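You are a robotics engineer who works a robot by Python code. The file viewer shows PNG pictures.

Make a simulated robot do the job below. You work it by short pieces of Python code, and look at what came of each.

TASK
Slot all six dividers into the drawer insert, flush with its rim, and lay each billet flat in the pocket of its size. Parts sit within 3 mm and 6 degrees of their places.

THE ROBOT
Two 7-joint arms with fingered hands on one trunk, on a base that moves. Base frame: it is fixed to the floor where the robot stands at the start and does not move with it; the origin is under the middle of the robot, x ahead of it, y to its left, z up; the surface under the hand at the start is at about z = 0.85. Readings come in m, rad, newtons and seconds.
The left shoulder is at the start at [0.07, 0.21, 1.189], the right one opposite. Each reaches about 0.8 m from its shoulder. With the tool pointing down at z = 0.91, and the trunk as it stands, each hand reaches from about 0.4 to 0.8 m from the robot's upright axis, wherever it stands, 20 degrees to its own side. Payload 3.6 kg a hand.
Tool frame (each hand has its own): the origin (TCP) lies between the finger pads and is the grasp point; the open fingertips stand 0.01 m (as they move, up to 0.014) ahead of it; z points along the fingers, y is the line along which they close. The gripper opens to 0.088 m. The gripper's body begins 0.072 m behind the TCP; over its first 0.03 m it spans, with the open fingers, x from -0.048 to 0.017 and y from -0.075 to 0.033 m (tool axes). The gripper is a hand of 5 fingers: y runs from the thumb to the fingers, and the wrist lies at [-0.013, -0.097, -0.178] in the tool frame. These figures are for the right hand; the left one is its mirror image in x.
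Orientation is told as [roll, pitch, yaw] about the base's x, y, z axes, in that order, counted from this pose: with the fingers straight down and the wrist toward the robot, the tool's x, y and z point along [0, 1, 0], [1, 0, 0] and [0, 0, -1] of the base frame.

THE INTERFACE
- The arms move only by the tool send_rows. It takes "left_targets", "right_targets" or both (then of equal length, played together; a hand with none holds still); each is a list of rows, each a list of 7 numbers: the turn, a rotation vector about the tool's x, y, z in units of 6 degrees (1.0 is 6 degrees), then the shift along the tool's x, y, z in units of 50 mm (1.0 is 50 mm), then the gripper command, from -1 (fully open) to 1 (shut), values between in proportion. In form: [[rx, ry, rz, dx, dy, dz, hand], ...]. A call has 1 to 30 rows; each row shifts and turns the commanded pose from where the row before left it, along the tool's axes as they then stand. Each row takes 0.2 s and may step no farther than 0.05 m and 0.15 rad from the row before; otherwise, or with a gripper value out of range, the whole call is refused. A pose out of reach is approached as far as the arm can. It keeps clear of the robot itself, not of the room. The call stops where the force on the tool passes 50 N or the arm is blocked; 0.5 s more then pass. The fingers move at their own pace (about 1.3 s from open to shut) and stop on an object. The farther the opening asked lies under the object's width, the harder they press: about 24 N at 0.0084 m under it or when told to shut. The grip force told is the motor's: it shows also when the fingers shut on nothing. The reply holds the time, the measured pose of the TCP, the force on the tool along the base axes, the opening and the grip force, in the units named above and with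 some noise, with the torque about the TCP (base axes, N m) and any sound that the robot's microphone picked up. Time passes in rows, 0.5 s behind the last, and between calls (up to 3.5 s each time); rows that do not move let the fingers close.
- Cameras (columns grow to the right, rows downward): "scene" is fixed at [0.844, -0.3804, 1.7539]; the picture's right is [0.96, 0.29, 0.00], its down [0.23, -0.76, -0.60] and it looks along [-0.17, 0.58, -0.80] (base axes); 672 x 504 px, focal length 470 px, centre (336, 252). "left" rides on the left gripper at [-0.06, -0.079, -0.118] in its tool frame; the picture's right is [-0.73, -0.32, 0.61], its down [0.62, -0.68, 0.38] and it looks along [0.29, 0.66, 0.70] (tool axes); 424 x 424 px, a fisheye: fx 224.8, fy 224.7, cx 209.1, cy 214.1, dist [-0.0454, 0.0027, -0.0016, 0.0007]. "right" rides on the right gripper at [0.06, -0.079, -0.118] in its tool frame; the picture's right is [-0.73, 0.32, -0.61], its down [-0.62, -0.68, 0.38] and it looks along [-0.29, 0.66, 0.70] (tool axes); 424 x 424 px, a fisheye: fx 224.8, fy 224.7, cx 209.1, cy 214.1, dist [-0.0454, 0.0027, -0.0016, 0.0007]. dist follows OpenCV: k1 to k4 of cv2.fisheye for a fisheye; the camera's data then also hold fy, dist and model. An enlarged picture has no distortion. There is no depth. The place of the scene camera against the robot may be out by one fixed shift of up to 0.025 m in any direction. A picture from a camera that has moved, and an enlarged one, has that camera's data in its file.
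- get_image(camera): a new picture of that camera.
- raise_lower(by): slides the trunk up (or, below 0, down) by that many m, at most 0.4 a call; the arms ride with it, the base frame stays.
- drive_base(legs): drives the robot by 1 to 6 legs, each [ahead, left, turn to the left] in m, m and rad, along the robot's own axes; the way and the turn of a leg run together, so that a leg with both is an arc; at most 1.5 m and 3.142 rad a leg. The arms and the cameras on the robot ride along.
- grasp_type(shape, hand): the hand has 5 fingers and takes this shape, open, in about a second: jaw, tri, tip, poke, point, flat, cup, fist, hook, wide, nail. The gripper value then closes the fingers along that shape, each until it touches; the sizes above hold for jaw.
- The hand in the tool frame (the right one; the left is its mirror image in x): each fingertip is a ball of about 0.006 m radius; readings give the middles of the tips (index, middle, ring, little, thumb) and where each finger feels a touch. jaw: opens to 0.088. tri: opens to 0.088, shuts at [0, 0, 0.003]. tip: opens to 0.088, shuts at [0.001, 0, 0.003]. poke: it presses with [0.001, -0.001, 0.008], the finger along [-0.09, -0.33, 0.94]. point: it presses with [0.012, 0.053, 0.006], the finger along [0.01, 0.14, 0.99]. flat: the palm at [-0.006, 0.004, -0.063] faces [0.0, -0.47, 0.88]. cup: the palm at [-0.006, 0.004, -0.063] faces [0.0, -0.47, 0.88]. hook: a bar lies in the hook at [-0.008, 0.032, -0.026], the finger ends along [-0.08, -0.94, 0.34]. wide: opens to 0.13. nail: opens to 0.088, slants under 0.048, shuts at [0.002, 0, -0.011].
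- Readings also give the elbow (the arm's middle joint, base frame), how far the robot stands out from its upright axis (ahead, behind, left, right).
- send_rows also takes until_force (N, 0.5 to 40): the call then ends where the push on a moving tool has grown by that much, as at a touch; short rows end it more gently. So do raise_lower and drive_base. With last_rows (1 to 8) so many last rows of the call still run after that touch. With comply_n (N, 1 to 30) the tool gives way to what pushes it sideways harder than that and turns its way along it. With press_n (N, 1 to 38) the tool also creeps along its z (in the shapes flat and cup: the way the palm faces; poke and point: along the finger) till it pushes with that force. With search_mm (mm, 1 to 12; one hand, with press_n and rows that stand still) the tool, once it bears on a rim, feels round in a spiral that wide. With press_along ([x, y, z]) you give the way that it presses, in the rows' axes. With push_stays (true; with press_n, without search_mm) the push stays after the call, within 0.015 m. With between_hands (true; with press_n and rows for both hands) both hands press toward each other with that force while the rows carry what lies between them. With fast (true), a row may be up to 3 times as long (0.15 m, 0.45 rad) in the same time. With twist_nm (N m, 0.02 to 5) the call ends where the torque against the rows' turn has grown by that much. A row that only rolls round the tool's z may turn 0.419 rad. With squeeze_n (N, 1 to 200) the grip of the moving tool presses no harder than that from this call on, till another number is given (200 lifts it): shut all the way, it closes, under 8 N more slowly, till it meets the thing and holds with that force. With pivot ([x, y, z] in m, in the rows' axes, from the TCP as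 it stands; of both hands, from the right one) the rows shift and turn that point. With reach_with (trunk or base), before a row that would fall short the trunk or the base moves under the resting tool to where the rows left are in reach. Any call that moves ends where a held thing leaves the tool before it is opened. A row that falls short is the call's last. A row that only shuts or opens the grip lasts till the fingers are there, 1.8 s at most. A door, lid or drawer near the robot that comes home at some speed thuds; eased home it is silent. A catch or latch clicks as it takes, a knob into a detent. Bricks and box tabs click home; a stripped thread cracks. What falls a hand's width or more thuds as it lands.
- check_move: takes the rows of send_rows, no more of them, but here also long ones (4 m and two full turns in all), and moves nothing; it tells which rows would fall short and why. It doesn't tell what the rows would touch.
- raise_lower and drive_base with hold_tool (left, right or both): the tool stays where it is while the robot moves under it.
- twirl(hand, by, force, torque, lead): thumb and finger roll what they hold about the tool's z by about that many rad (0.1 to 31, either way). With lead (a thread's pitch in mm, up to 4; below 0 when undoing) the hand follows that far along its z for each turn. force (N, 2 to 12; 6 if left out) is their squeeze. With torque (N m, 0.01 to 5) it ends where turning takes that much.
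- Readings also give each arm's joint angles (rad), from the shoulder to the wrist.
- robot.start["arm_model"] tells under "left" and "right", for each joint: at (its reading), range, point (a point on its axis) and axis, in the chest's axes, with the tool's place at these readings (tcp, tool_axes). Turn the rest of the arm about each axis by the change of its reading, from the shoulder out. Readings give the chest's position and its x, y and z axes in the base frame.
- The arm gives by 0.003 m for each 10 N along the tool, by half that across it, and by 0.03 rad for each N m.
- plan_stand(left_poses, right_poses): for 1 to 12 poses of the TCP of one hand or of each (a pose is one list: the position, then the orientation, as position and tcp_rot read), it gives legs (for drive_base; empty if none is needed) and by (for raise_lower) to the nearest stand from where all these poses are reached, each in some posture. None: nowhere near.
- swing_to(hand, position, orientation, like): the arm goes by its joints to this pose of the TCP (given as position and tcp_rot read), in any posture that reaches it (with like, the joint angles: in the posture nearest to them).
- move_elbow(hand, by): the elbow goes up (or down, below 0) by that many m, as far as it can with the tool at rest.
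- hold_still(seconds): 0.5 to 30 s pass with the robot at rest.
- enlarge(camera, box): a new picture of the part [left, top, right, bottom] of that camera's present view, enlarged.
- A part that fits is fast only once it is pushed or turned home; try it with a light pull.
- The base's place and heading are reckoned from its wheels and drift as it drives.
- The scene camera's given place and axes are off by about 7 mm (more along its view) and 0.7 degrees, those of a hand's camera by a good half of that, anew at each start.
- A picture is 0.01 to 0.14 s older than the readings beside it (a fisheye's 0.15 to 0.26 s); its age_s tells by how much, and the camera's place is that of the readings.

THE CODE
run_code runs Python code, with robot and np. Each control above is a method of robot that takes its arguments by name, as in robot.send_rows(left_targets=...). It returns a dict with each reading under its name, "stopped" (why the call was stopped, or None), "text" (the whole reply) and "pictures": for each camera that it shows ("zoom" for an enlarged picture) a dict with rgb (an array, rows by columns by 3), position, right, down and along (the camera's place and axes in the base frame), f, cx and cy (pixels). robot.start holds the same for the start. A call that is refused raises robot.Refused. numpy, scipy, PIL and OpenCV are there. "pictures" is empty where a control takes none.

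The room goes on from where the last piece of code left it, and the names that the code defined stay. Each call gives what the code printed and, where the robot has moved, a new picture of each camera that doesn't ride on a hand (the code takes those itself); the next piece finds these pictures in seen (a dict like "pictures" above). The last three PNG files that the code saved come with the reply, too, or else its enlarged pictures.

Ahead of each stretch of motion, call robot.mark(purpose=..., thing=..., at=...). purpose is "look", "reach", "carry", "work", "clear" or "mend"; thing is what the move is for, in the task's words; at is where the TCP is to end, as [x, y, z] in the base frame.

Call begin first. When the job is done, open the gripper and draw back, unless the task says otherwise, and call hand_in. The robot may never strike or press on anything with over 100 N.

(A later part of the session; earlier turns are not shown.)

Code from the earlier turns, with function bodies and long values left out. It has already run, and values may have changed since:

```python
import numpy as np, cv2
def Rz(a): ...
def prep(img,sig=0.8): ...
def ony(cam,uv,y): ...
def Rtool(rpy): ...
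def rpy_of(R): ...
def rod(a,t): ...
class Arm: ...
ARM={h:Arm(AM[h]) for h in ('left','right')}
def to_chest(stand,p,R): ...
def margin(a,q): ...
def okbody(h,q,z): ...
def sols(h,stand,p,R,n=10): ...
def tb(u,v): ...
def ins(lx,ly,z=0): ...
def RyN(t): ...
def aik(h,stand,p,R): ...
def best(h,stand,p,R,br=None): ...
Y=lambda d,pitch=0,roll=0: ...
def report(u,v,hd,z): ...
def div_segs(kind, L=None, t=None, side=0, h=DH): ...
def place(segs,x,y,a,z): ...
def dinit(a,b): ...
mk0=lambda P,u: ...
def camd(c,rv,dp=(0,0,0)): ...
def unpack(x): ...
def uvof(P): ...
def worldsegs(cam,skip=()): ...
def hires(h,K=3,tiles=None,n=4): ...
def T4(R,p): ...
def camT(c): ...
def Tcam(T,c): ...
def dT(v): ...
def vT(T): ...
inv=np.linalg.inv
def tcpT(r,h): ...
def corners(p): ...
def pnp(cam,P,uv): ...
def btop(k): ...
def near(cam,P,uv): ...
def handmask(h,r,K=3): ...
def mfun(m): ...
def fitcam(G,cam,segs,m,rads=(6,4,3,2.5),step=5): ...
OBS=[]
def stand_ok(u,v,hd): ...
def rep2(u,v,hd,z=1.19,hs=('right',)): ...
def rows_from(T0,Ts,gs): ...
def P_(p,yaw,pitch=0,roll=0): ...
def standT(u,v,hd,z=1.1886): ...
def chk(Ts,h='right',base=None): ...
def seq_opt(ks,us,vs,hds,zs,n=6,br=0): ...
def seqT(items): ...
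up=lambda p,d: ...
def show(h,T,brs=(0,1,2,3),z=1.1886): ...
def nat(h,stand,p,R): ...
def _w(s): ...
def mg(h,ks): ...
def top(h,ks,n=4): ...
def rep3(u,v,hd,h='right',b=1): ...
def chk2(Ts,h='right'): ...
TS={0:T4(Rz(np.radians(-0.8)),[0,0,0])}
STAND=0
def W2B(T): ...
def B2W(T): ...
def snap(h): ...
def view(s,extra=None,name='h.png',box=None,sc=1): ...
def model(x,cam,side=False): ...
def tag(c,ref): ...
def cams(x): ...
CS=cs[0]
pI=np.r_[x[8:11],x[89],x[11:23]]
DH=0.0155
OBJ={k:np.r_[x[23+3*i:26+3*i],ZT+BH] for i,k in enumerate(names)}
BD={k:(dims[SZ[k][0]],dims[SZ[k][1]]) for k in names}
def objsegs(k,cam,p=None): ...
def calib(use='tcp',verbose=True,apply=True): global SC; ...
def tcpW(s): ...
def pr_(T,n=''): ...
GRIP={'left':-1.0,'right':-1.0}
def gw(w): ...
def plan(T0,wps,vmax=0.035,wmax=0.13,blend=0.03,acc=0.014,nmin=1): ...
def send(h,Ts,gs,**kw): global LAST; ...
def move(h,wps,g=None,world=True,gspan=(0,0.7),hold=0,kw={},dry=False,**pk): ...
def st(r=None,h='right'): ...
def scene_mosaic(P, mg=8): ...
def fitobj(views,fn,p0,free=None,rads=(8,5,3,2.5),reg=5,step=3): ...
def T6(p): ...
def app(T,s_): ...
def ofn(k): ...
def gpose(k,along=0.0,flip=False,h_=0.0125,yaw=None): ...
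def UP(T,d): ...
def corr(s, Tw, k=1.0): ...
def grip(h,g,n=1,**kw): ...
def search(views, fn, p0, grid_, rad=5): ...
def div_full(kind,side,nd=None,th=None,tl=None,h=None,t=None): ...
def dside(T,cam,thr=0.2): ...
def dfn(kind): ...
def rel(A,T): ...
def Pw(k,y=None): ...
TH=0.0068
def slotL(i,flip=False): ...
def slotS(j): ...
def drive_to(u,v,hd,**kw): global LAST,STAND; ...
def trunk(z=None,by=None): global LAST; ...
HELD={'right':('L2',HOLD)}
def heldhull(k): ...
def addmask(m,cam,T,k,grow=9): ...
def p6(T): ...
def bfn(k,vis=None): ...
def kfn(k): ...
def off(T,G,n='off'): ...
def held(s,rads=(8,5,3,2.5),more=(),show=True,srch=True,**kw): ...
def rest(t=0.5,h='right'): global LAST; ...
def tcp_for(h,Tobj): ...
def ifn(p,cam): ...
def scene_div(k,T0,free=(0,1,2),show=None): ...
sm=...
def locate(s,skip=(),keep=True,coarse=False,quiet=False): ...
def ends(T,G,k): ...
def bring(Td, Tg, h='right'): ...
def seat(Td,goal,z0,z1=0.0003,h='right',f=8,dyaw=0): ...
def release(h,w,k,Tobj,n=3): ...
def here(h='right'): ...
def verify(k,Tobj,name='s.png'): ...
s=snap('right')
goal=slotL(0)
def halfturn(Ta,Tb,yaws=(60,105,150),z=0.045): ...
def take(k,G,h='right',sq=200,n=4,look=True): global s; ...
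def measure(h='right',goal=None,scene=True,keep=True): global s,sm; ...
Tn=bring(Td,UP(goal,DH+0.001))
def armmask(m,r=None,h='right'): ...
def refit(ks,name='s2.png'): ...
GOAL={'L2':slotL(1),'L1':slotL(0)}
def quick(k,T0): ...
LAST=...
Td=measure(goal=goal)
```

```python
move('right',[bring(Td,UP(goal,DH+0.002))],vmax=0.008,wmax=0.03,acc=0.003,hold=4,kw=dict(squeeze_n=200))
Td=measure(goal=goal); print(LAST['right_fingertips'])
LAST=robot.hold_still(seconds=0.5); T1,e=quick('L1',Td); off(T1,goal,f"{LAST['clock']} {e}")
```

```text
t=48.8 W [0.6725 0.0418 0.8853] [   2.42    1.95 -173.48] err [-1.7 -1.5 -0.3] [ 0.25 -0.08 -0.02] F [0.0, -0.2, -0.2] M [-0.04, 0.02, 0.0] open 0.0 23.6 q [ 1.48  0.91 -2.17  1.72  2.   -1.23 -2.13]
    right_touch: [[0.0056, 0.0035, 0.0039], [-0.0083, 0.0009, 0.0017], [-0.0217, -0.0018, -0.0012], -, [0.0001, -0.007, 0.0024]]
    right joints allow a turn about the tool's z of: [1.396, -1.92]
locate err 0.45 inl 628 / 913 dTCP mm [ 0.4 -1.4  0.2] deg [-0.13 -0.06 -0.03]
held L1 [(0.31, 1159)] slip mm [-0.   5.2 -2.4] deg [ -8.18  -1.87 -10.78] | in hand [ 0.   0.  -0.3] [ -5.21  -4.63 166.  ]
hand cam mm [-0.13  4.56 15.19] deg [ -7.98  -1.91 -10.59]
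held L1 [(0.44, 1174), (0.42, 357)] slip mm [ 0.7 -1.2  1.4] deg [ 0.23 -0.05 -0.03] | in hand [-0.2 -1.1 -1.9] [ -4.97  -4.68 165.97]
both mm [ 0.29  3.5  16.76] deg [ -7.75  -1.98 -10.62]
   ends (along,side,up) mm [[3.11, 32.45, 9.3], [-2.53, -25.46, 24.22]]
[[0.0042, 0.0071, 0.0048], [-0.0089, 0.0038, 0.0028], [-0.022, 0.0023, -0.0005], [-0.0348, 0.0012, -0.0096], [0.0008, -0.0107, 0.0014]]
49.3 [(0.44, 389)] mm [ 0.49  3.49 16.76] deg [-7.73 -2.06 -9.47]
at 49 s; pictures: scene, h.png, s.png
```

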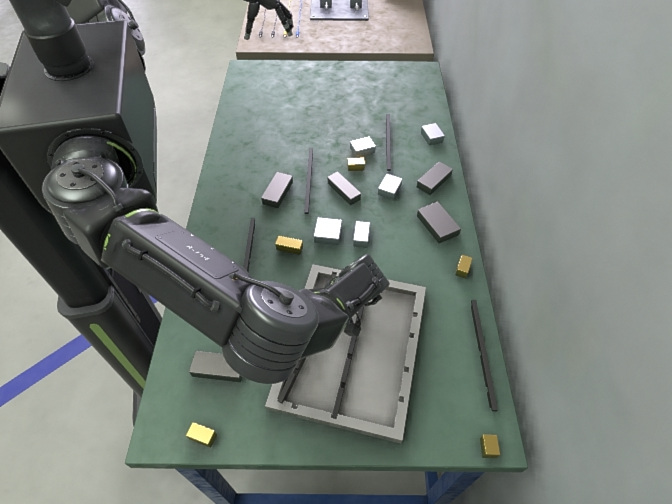

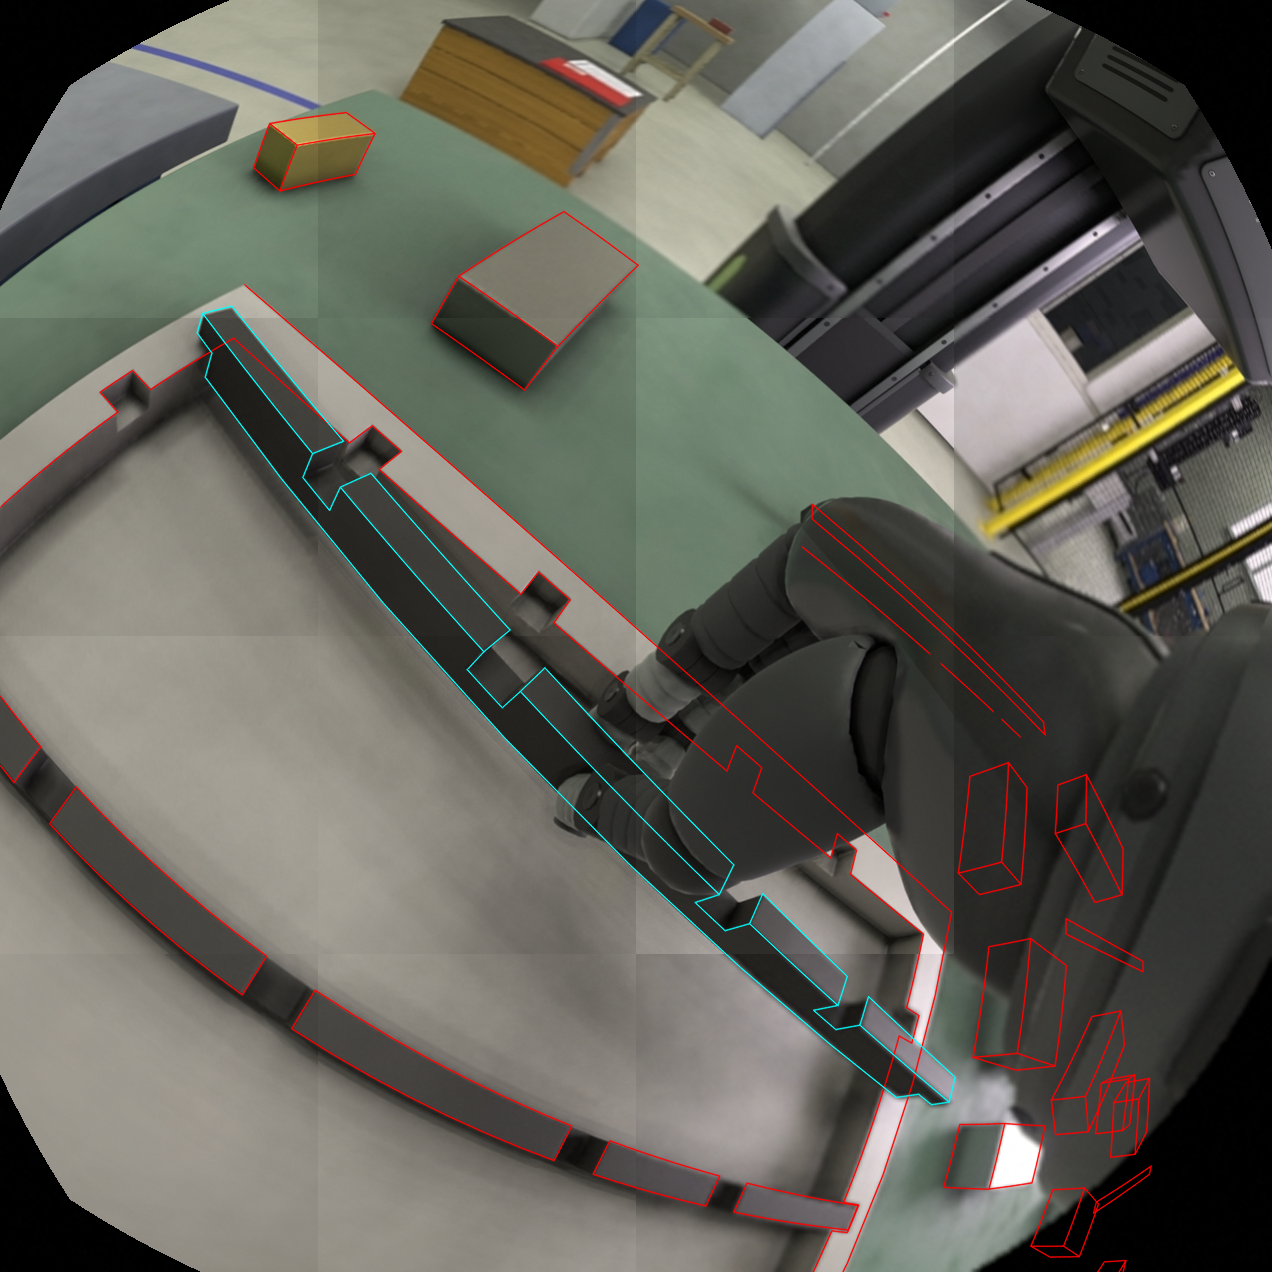

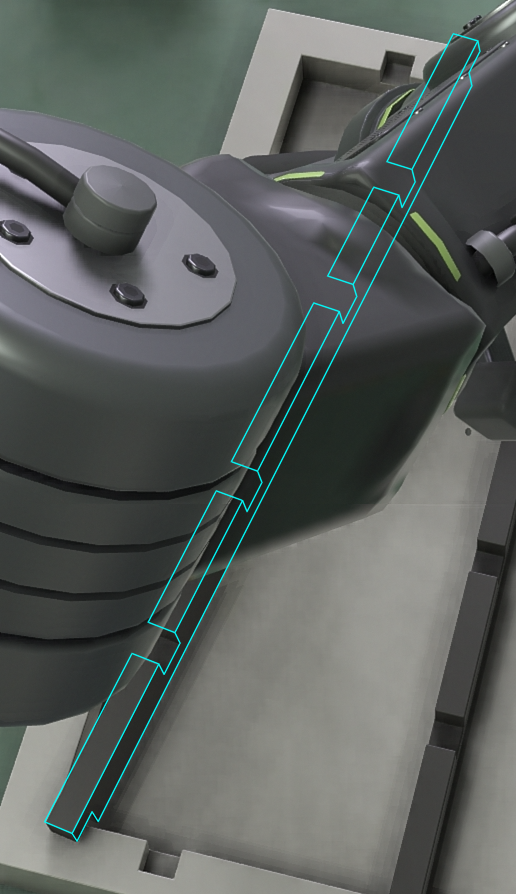

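```python
def qhand(h='right',tiles=((0,1),(1,1),(1,2),(0,0),(2,2),(2,3))):
    im,c,_=hires(h,tiles=list(tiles)); s2=dict(s); s2.update(im=im,G=prep(im),m=handmask(h,LAST)); return held(s2,show=False)
OBS.pop()
for i in range(6):
    LAST=robot.hold_still(seconds=1.0); print(LAST['clock'],LAST['right_opening'],LAST['right_finger_force'],np.array(LAST['right_fingertips'])[:,1]*1e3,end=' '); Td=qhand()
off(Td,goal); ends(Td,goal,'L1')
```

```text
50.3 0.0 24.1 [  5.7   3.8   3.1   1.2 -11.1] held L1 [(0.28, 1230)] slip mm [ 0.5 -0.5 -0.2] deg [ 1.36 -0.27  5.  ] | in hand [-0.6 -1.7 -1.7] [ -4.02  -4.55 170.99]
51.3 0.0 23.7 [  5.7   3.8   3.1   1.2 -11.1] held L1 [(0.27, 1226)] slip mm [ 0.  -0.1  0.1] deg [0.07 0.03 0.12] | in hand [-0.6 -1.8 -1.8] [ -3.96  -4.52 171.1 ]
52.3 0.0 24.0 [  5.7   3.8   3.1   1.2 -11.1] held L1 [(0.27, 1232)] slip mm [ 0.  0. -0.] deg [-0.01  0.    0.  ] | in hand [-0.6 -1.8 -1.7] [ -3.97  -4.52 171.1 ]
53.3 0.0 24.0 [  5.7   3.8   3.1   1.2 -11.1] held L1 [(0.27, 1232)] slip mm [-0. -0.  0.] deg [ 0.01 -0.   -0.  ] | in hand [-0.6 -1.8 -1.8] [ -3.96  -4.52 171.1 ]
54.3 0.0 24.1 [  5.7   3.8   3.1   1.2 -11.1] held L1 [(0.27, 1228)] slip mm [ 0. -0.  0.] deg [0.01 0.   0.  ] | in hand [-0.6 -1.8 -1.8] [ -3.95  -4.52 171.1 ]
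55.3 0.0 23.7 [  5.7   4.5   5.4   1.2 -13.1] held L1 [(0.23, 1161)] slip mm [ 0.3  0.4 -1.1] deg [0.29 0.89 5.77] | in hand [-1.  -1.6 -0.6] [ -4.04  -3.23 176.82]
off mm [ 1.05  3.   15.52] deg [-6.17 -0.8   0.26]
   ends (along,side,up) mm [[1.06, 2.16, 13.33], [1.03, 3.84, 17.72]]
at 55 s; pictures: scene, 556_zoom.png, 557_zoom.png, 558_zoom.png
```

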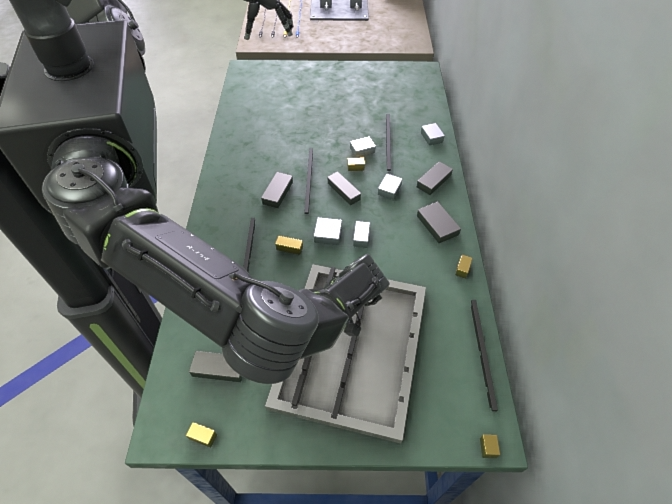

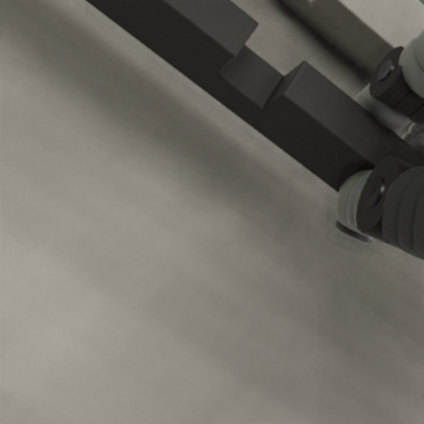

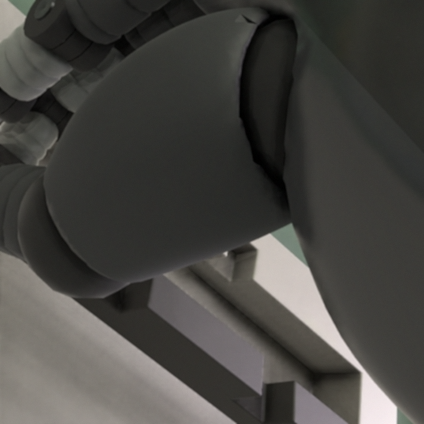

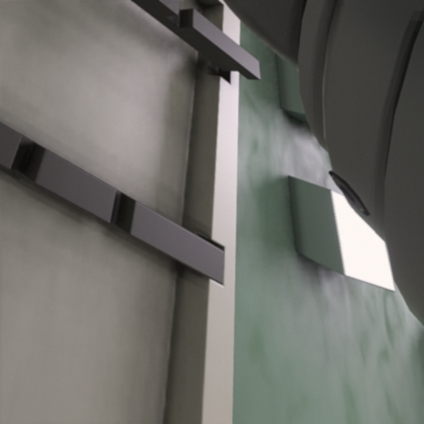

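```python
LAST=robot.hold_still(seconds=0.5); Td=qhand(); off(Td,goal)
Tn=bring(Td,UP(goal,TH+0.002)); pr_(Tn); t=chk2([W2B(Tn),W2B(UP(Tn,-0.009))]); print(t)
if t.startswith('every'):
    Ta=bring(Td,UP(goal,DH-0.001))
    move('right',[Ta,Tn],vmax=0.007,wmax=0.05,acc=0.005,blend=0.002,hold=1)
    Td=measure(goal=goal)
```

```text
held L1 [(0.22, 1159)] slip mm [ 0.1  0.1 -0.1] deg [-0.02  0.01  0.05] | in hand [-1.1 -1.6 -0.6] [ -4.06  -3.22 176.87]
off mm [ 1.11  3.04 15.45] deg [-6.19 -0.79  0.31]
 [0.6772 0.0424 0.8792] [   3.1    -4.38 -173.78]
every row is in reach
t=57.3 W [0.6762 0.0406 0.878 ] [   2.88   -4.47 -173.82] err [-1.  -1.7 -1.2] [ 0.2   0.11 -0.06] F [-0.5, -0.3, -1.5] M [-0.01, -0.01, 0.01] open 0.0 24.2 q [ 1.44  0.86 -2.16  1.58  2.13 -1.31 -2.24]
    right_touch: [[0.0063, 0.0018, 0.0036], [-0.0086, 0.0011, 0.0034], [-0.0227, -0.0002, 0.0001], -, [-0.0005, -0.008, 0.0024]]
    right joints allow a turn about the tool's z of: [1.571, -1.571]
locate err 0.38 inl 578 / 859 dTCP mm [-0.2 -1.1  1.6] deg [-0.02 -0.27  0.09]
held L1 [(0.21, 1115)] slip mm [ 0.2  0.3 -0.4] deg [-0.29  0.27 -0.42] | in hand [-1.3 -1.3 -0.2] [ -4.33  -2.98 176.43]
hand cam mm [0.29 0.27 9.04] deg [-0.32  0.21 -0.32]
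held L1 [(0.35, 1160), (0.69, 336)] slip mm [-0.1 -1.1  1.4] deg [0.66 0.69 0.48] | in hand [-1.1 -2.2 -1.7] [ -3.69  -2.26 176.86]
both mm [ 0.21 -0.78 10.48] deg [0.35 0.89 0.16]
   ends (along,side,up) mm [[0.23, -1.22, 12.96], [0.19, -0.34, 7.99]]
at 57 s; pictures: scene, h.png, s.png
```

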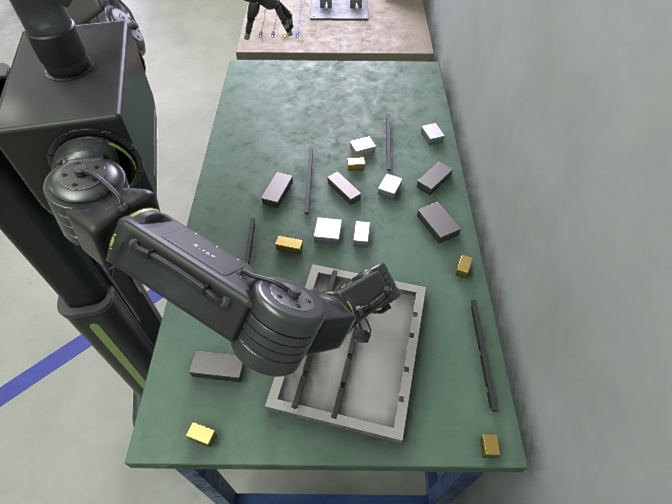

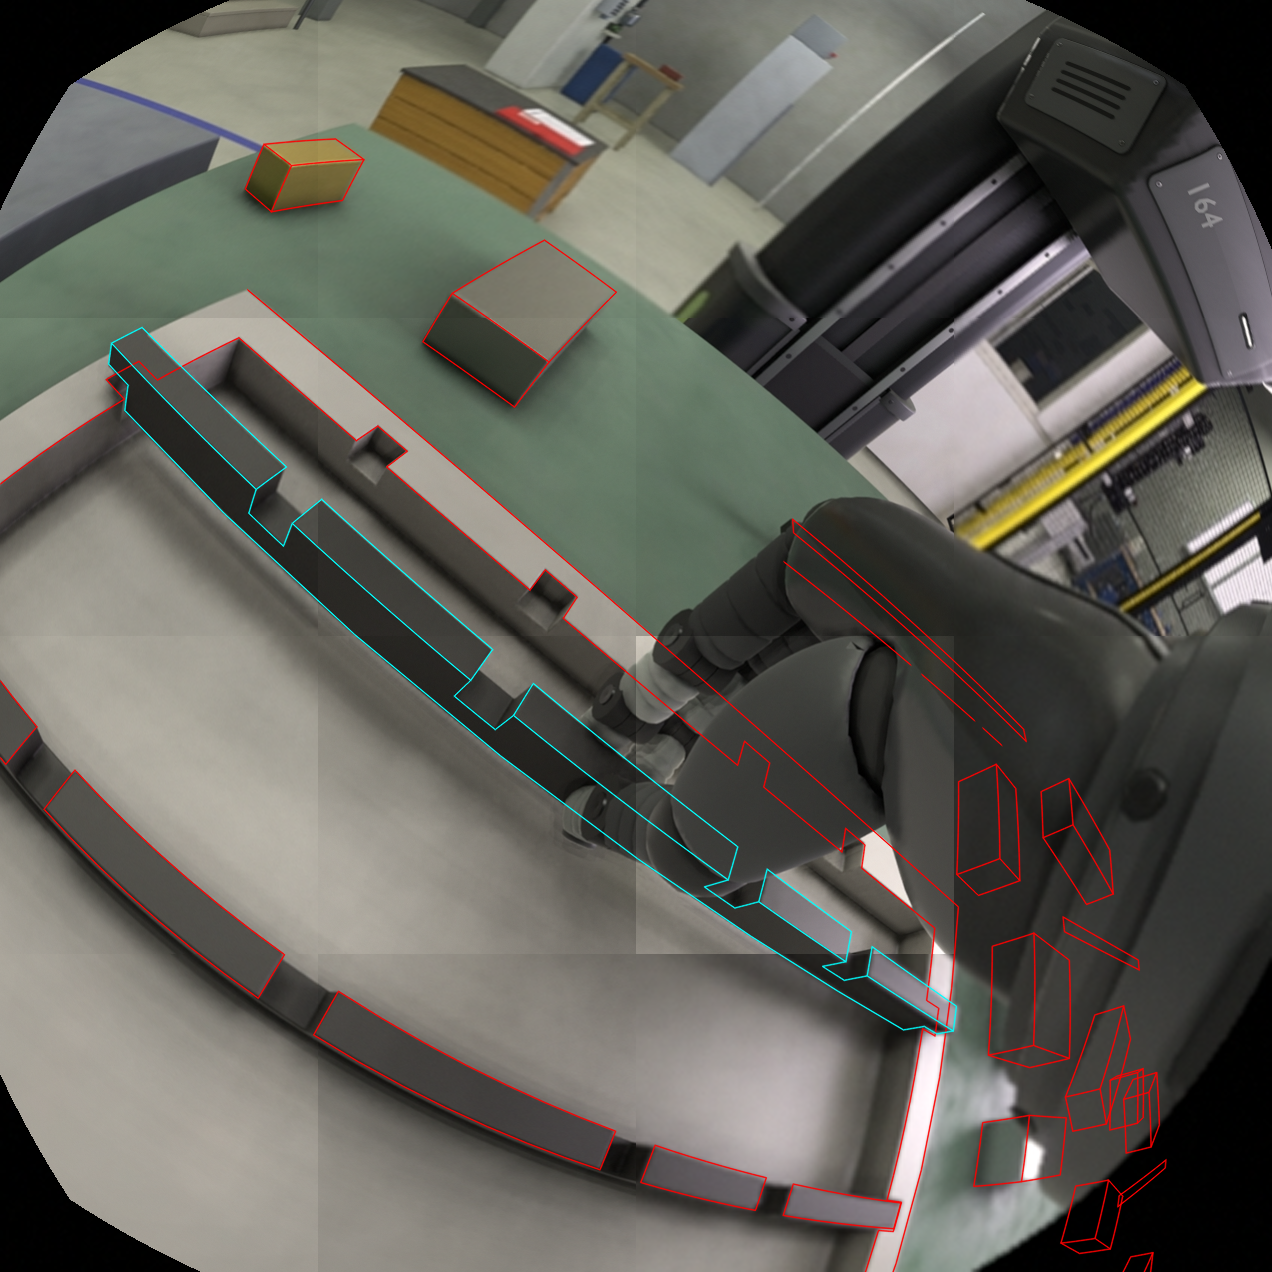

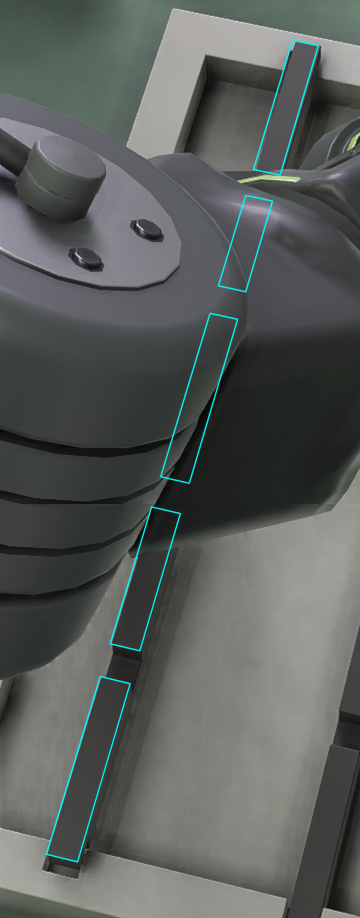

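```python
OBS.pop(); LAST=robot.hold_still(seconds=0.5); print(np.array(LAST['right_fingertips'])[:,1]*1e3); Td=measure(goal=goal)
```

```text
[  5.4   3.6   2.7   1.2 -11.9]
locate err 0.4 inl 584 / 898 dTCP mm [-0.5 -0.9  0.5] deg [-0.08 -0.2   0.06]
held L1 [(0.25, 1159)] slip mm [-0.8  1.8 -2.8] deg [-0.31 -0.74 -1.71] | in hand [-0.5 -0.6  1.3] [ -3.93  -3.11 175.2 ]
hand cam mm [-0.47  1.42  6.46] deg [ 0.09  0.21 -1.59]
held L1 [(0.39, 1171), (0.86, 315)] slip mm [ 0.6 -1.3  1.7] deg [ 0.51 -0.24 -0.18] | in hand [-0.9 -1.8 -0.6] [ -3.41  -3.37 175.03]
both mm [0.1  0.13 8.17] deg [ 0.6  -0.04 -1.78]
   ends (along,side,up) mm [[0.17, 5.08, 8.09], [0.02, -4.82, 8.24]]
at 58 s; pictures: scene, h.png, s.png
```

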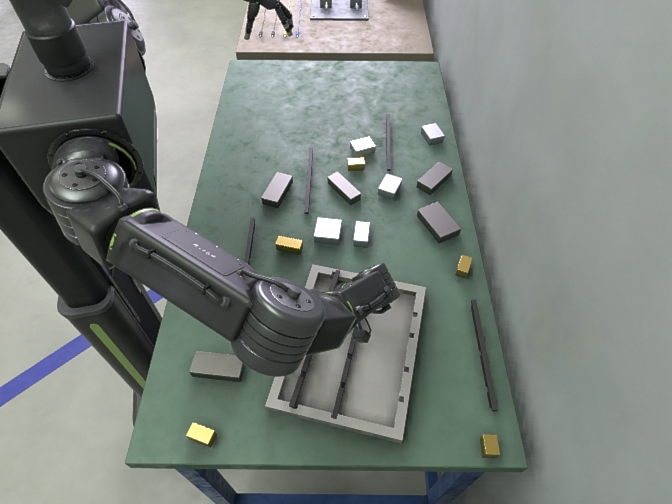

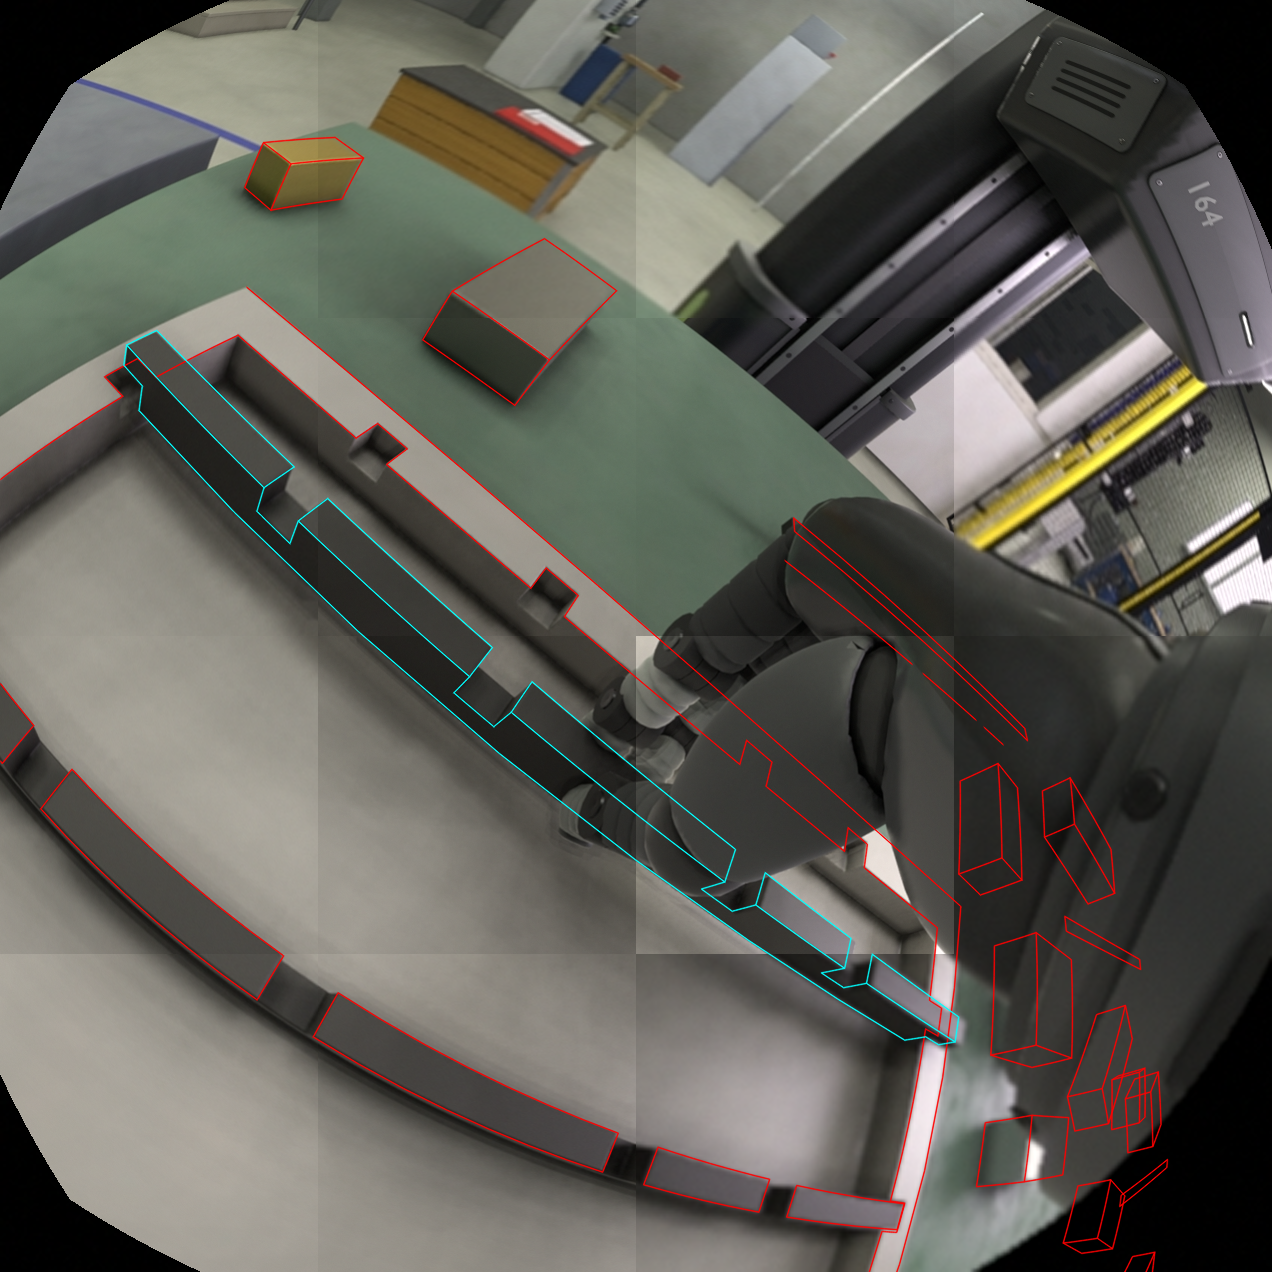

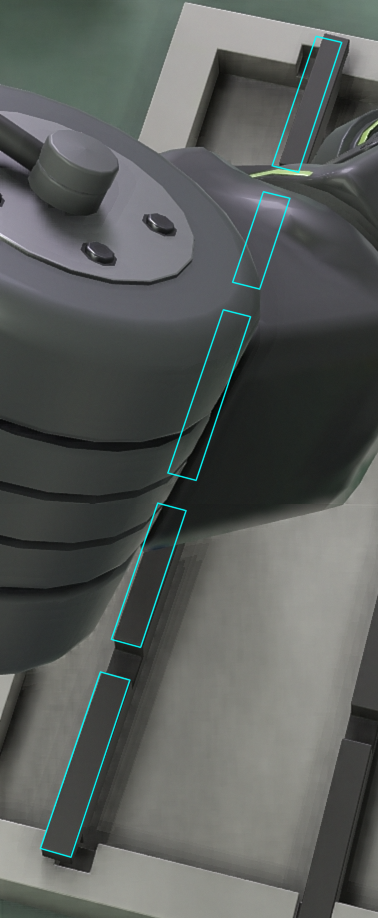

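```python
def nudge(steps,goal,h='right',**kw):
    # steps: (along, side, up mm, yaw deg) in the goal's axes, each from the one before; turns about the goal's middle
    Ts=[]; T=here(h)
    for a,b,c,y in steps:
        D=goal@T4(Rz(np.radians(y)),np.array([a,b,c])*1e-3)@inv(goal); T=D@T; Ts.append(W2B(T))
    r=send(h,Ts,[GRIP[h]]*len(Ts),**kw); st(r,h); return r
OBS.pop()
robot.mark(purpose='work',thing='far long divider',at=W2B(tcp_for('right',goal))[:3,3].tolist())
nudge([(0,-0.3,-2.0,0.5),(0,0,-1.0,0.8),(0,0,-0.5,0.8),(0,0,-0.3,0.8),(0,0,0,0.8),(0,0,0,0)],goal,until_force=8)
Td=measure(goal=goal,keep=False)
```

```text
t=59.6 W [0.6763 0.0414 0.8758] [   2.99   -4.18 -170.38] err [-1.1 -0.9  0.4] [ 0.13 -0.18 -0.31] F [1.1, -0.3, 2.7] M [-0.03, -0.04, 0.02] open 0.0 23.9 q [ 1.44  0.84 -2.16  1.58  2.1  -1.33 -2.27]
    right_touch: [[0.006, 0.0021, 0.0042], [-0.011, 0.0005, 0.0023], [-0.0215, -0.0014, -0.0013], -, [-0.0006, -0.0091, 0.0026]]
    right joints allow a turn about the tool's z of: [1.571, -1.396]
locate err 0.29 inl 712 / 944 dTCP mm [ 0.1 -2.   0.3] deg [-0.1  -0.18  0.15]
held L1 [(0.32, 1194)] slip mm [-0.1 -0.6  1.3] deg [-0.52 -0.06 -3.46] | in hand [-0.7 -2.3 -1.8] [ -3.72  -3.64 171.58]
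hand cam mm [-0.21 -1.18  7.12] deg [-0.19  0.03 -1.69]
held L1 [(0.34, 1202), (0.68, 332)] slip mm [ 0.2 -0.2  0.2] deg [0.1  0.09 0.06] | in hand [-0.8 -2.4 -2.1] [ -3.62  -3.55 171.63]
both mm [-0.05 -1.35  7.32] deg [-0.09  0.12 -1.64]
   ends (along,side,up) mm [[0.01, 3.21, 7.64], [-0.12, -5.9, 7.0]]
at 60 s; pictures: scene, h.png, s.png
```

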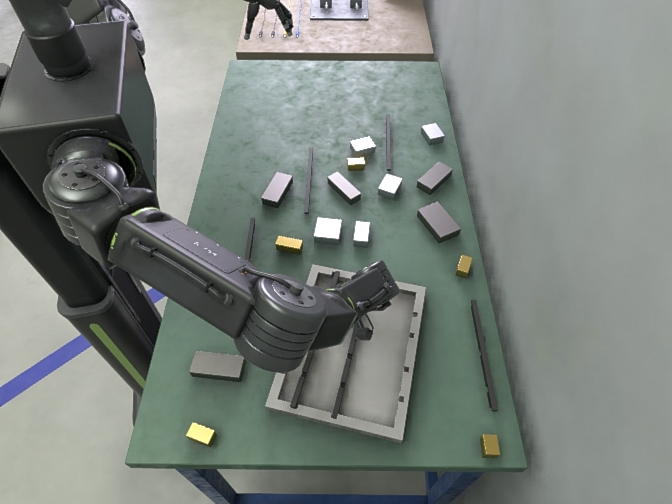

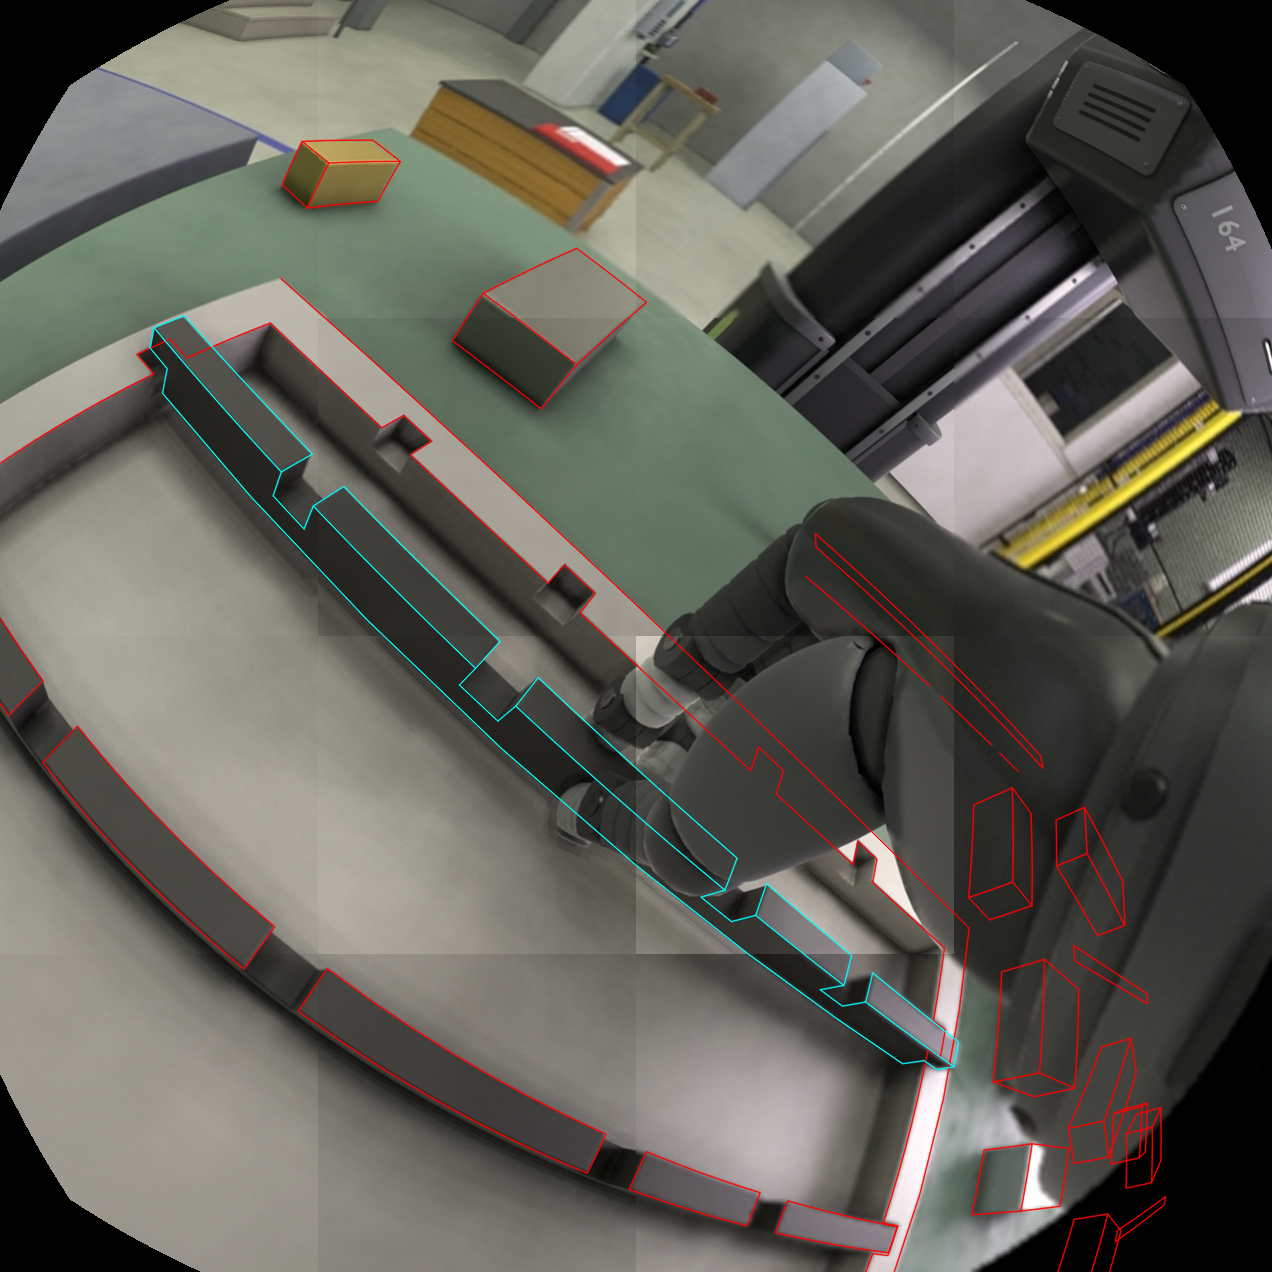

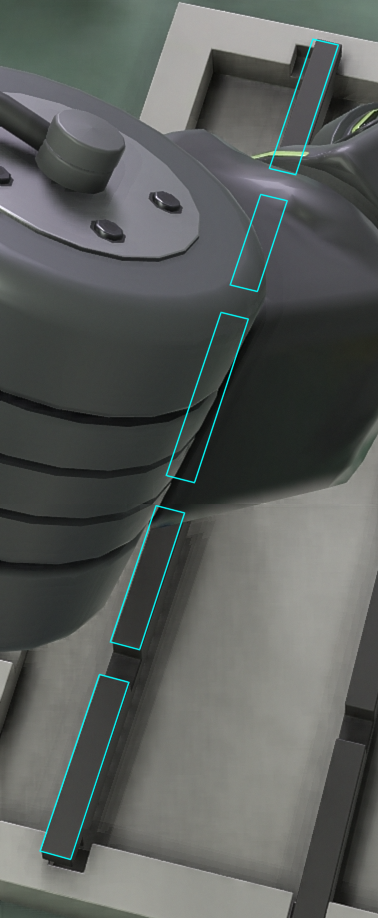

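```python
nudge([(0,1.2,0,0.4),(0,1.2,0,0.4),(0,1.0,0,0.3),(0,0,0,0)],goal,until_force=8)
Td=measure(goal=goal,keep=False)
```

```text
t=61.1 W [0.6725 0.0416 0.8742] [   3.16   -4.24 -169.18] err [-1.5 -0.6 -1.2] [-0.04 -0.16 -0.19] F [1.3, -0.4, -0.9] M [0.0, 0.0, -0.02] open 0.0 24.4 q [ 1.44  0.83 -2.16  1.59  2.09 -1.32 -2.27]
    right_touch: [[0.0054, 0.0034, 0.0041], [-0.008, 0.0015, 0.003], [-0.0221, -0.0006, -0.0002], -, [0.0, -0.0083, 0.0026]]
    right joints allow a turn about the tool's z of: [1.571, -1.571]
locate err 0.44 inl 632 / 918 dTCP mm [ 0.1 -1.7  1.3] deg [-0.01 -0.18  0.04]
held L1 [(0.21, 1164)] slip mm [-1.   1.6 -2.2] deg [-0.31  0.62  0.44] | in hand [-0.1 -0.9  0.3] [ -3.95  -2.91 172.03]
hand cam mm [-0.36  4.05  4.54] deg [-0.38  0.83 -0.1 ]
held L1 [(0.3, 1178), (0.68, 311)] slip mm [ 0.5 -1.2  1.5] deg [ 0.44 -0.32 -0.24] | in hand [-0.4 -2.  -1.3] [ -3.5   -3.25 171.81]
both mm [0.16 2.89 6.07] deg [ 0.06  0.51 -0.34]
   ends (along,side,up) mm [[0.17, 3.84, 7.48], [0.16, 1.95, 4.66]]
at 61 s; pictures: scene, h.png, s.png
```

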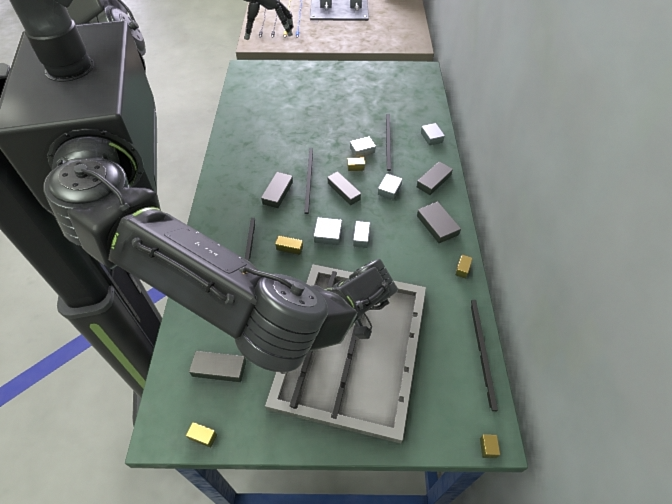

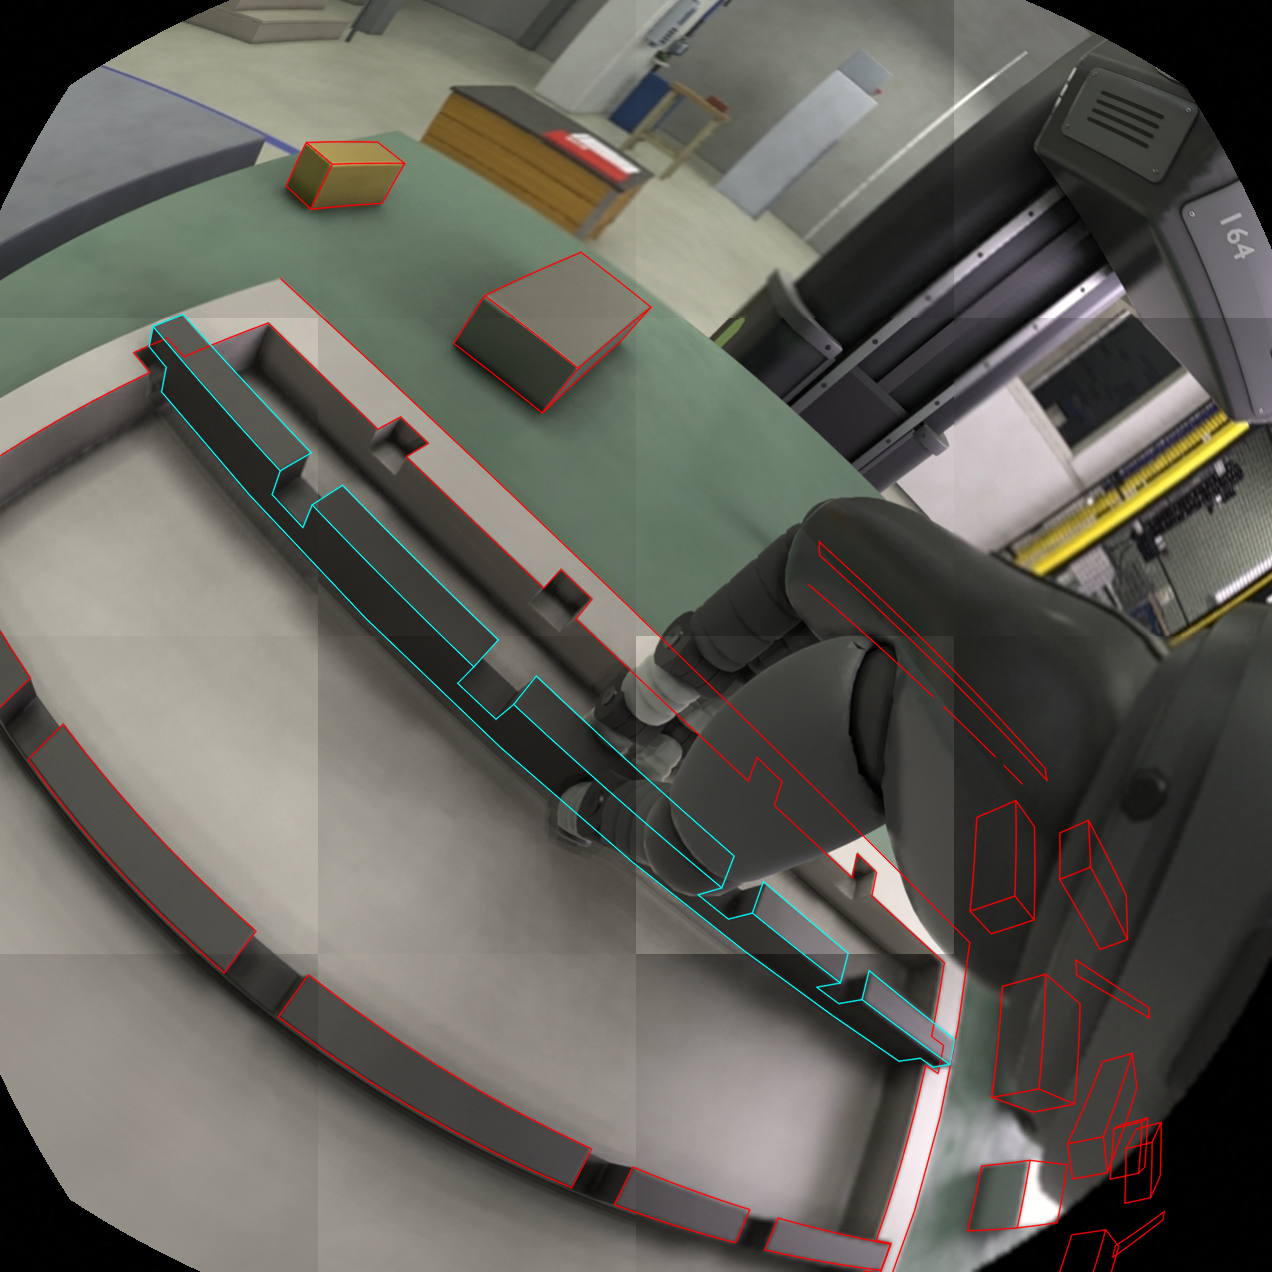

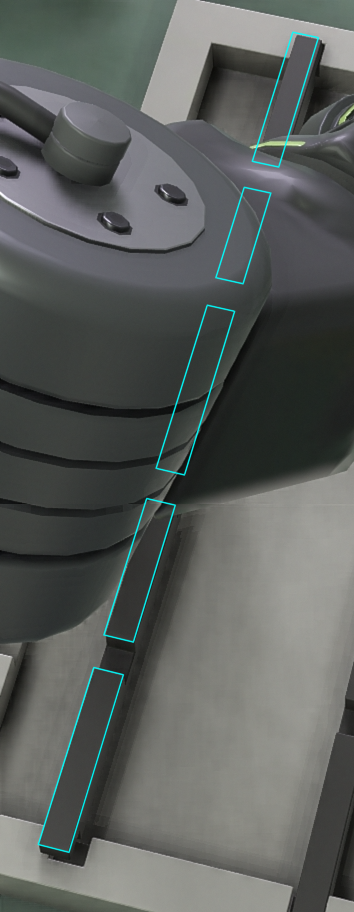

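```python
nudge([(0,-0.9,-0.7,0),(0,-0.9,-0.7,0),(0,-0.9,-0.6,0),(0,0,0,0)],goal,until_force=8)
Td=measure(goal=goal,keep=False)
```

```text
t=62.1 W [0.6754 0.0409 0.8726] [   3.16   -4.24 -169.24] err [-1.3 -1.4 -0.8] [-0.04 -0.16 -0.25] F [0.0, -0.3, -1.5] M [-0.01, 0.01, -0.05] open 0.0 23.9 q [ 1.43  0.83 -2.16  1.57  2.09 -1.33 -2.28]
    right_touch: [[0.0048, 0.0021, 0.0027], [-0.0083, 0.0015, 0.0033], [-0.0219, -0.0013, 0.0001], -, [0.0002, -0.0078, 0.0032]]
    right joints allow a turn about the tool's z of: [1.571, -1.396]
locate err 0.29 inl 723 / 961 dTCP mm [-0.7 -1.   0.9] deg [-0.04 -0.14  0.05]
held L1 [(0.32, 1207)] slip mm [ 0.1  0.1 -0.2] deg [-0.86  0.23  0.7 ] | in hand [-0.5 -1.8 -1.2] [ -4.39  -2.96 172.5 ]
hand cam mm [0.23 0.91 3.94] deg [-0.74  0.77  0.32]
held L1 [(0.4, 1207), (0.89, 330)] slip mm [ 0.1 -0.4  0.4] deg [0.35 0.12 0.09] | in hand [-0.6 -2.2 -1.7] [ -4.05  -2.84 172.57]
both mm [0.38 0.54 4.38] deg [-0.39  0.89  0.4 ]
   ends (along,side,up) mm [[0.4, -0.58, 6.87], [0.35, 1.65, 1.89]]
at 62 s; pictures: scene, h.png, s.png
```

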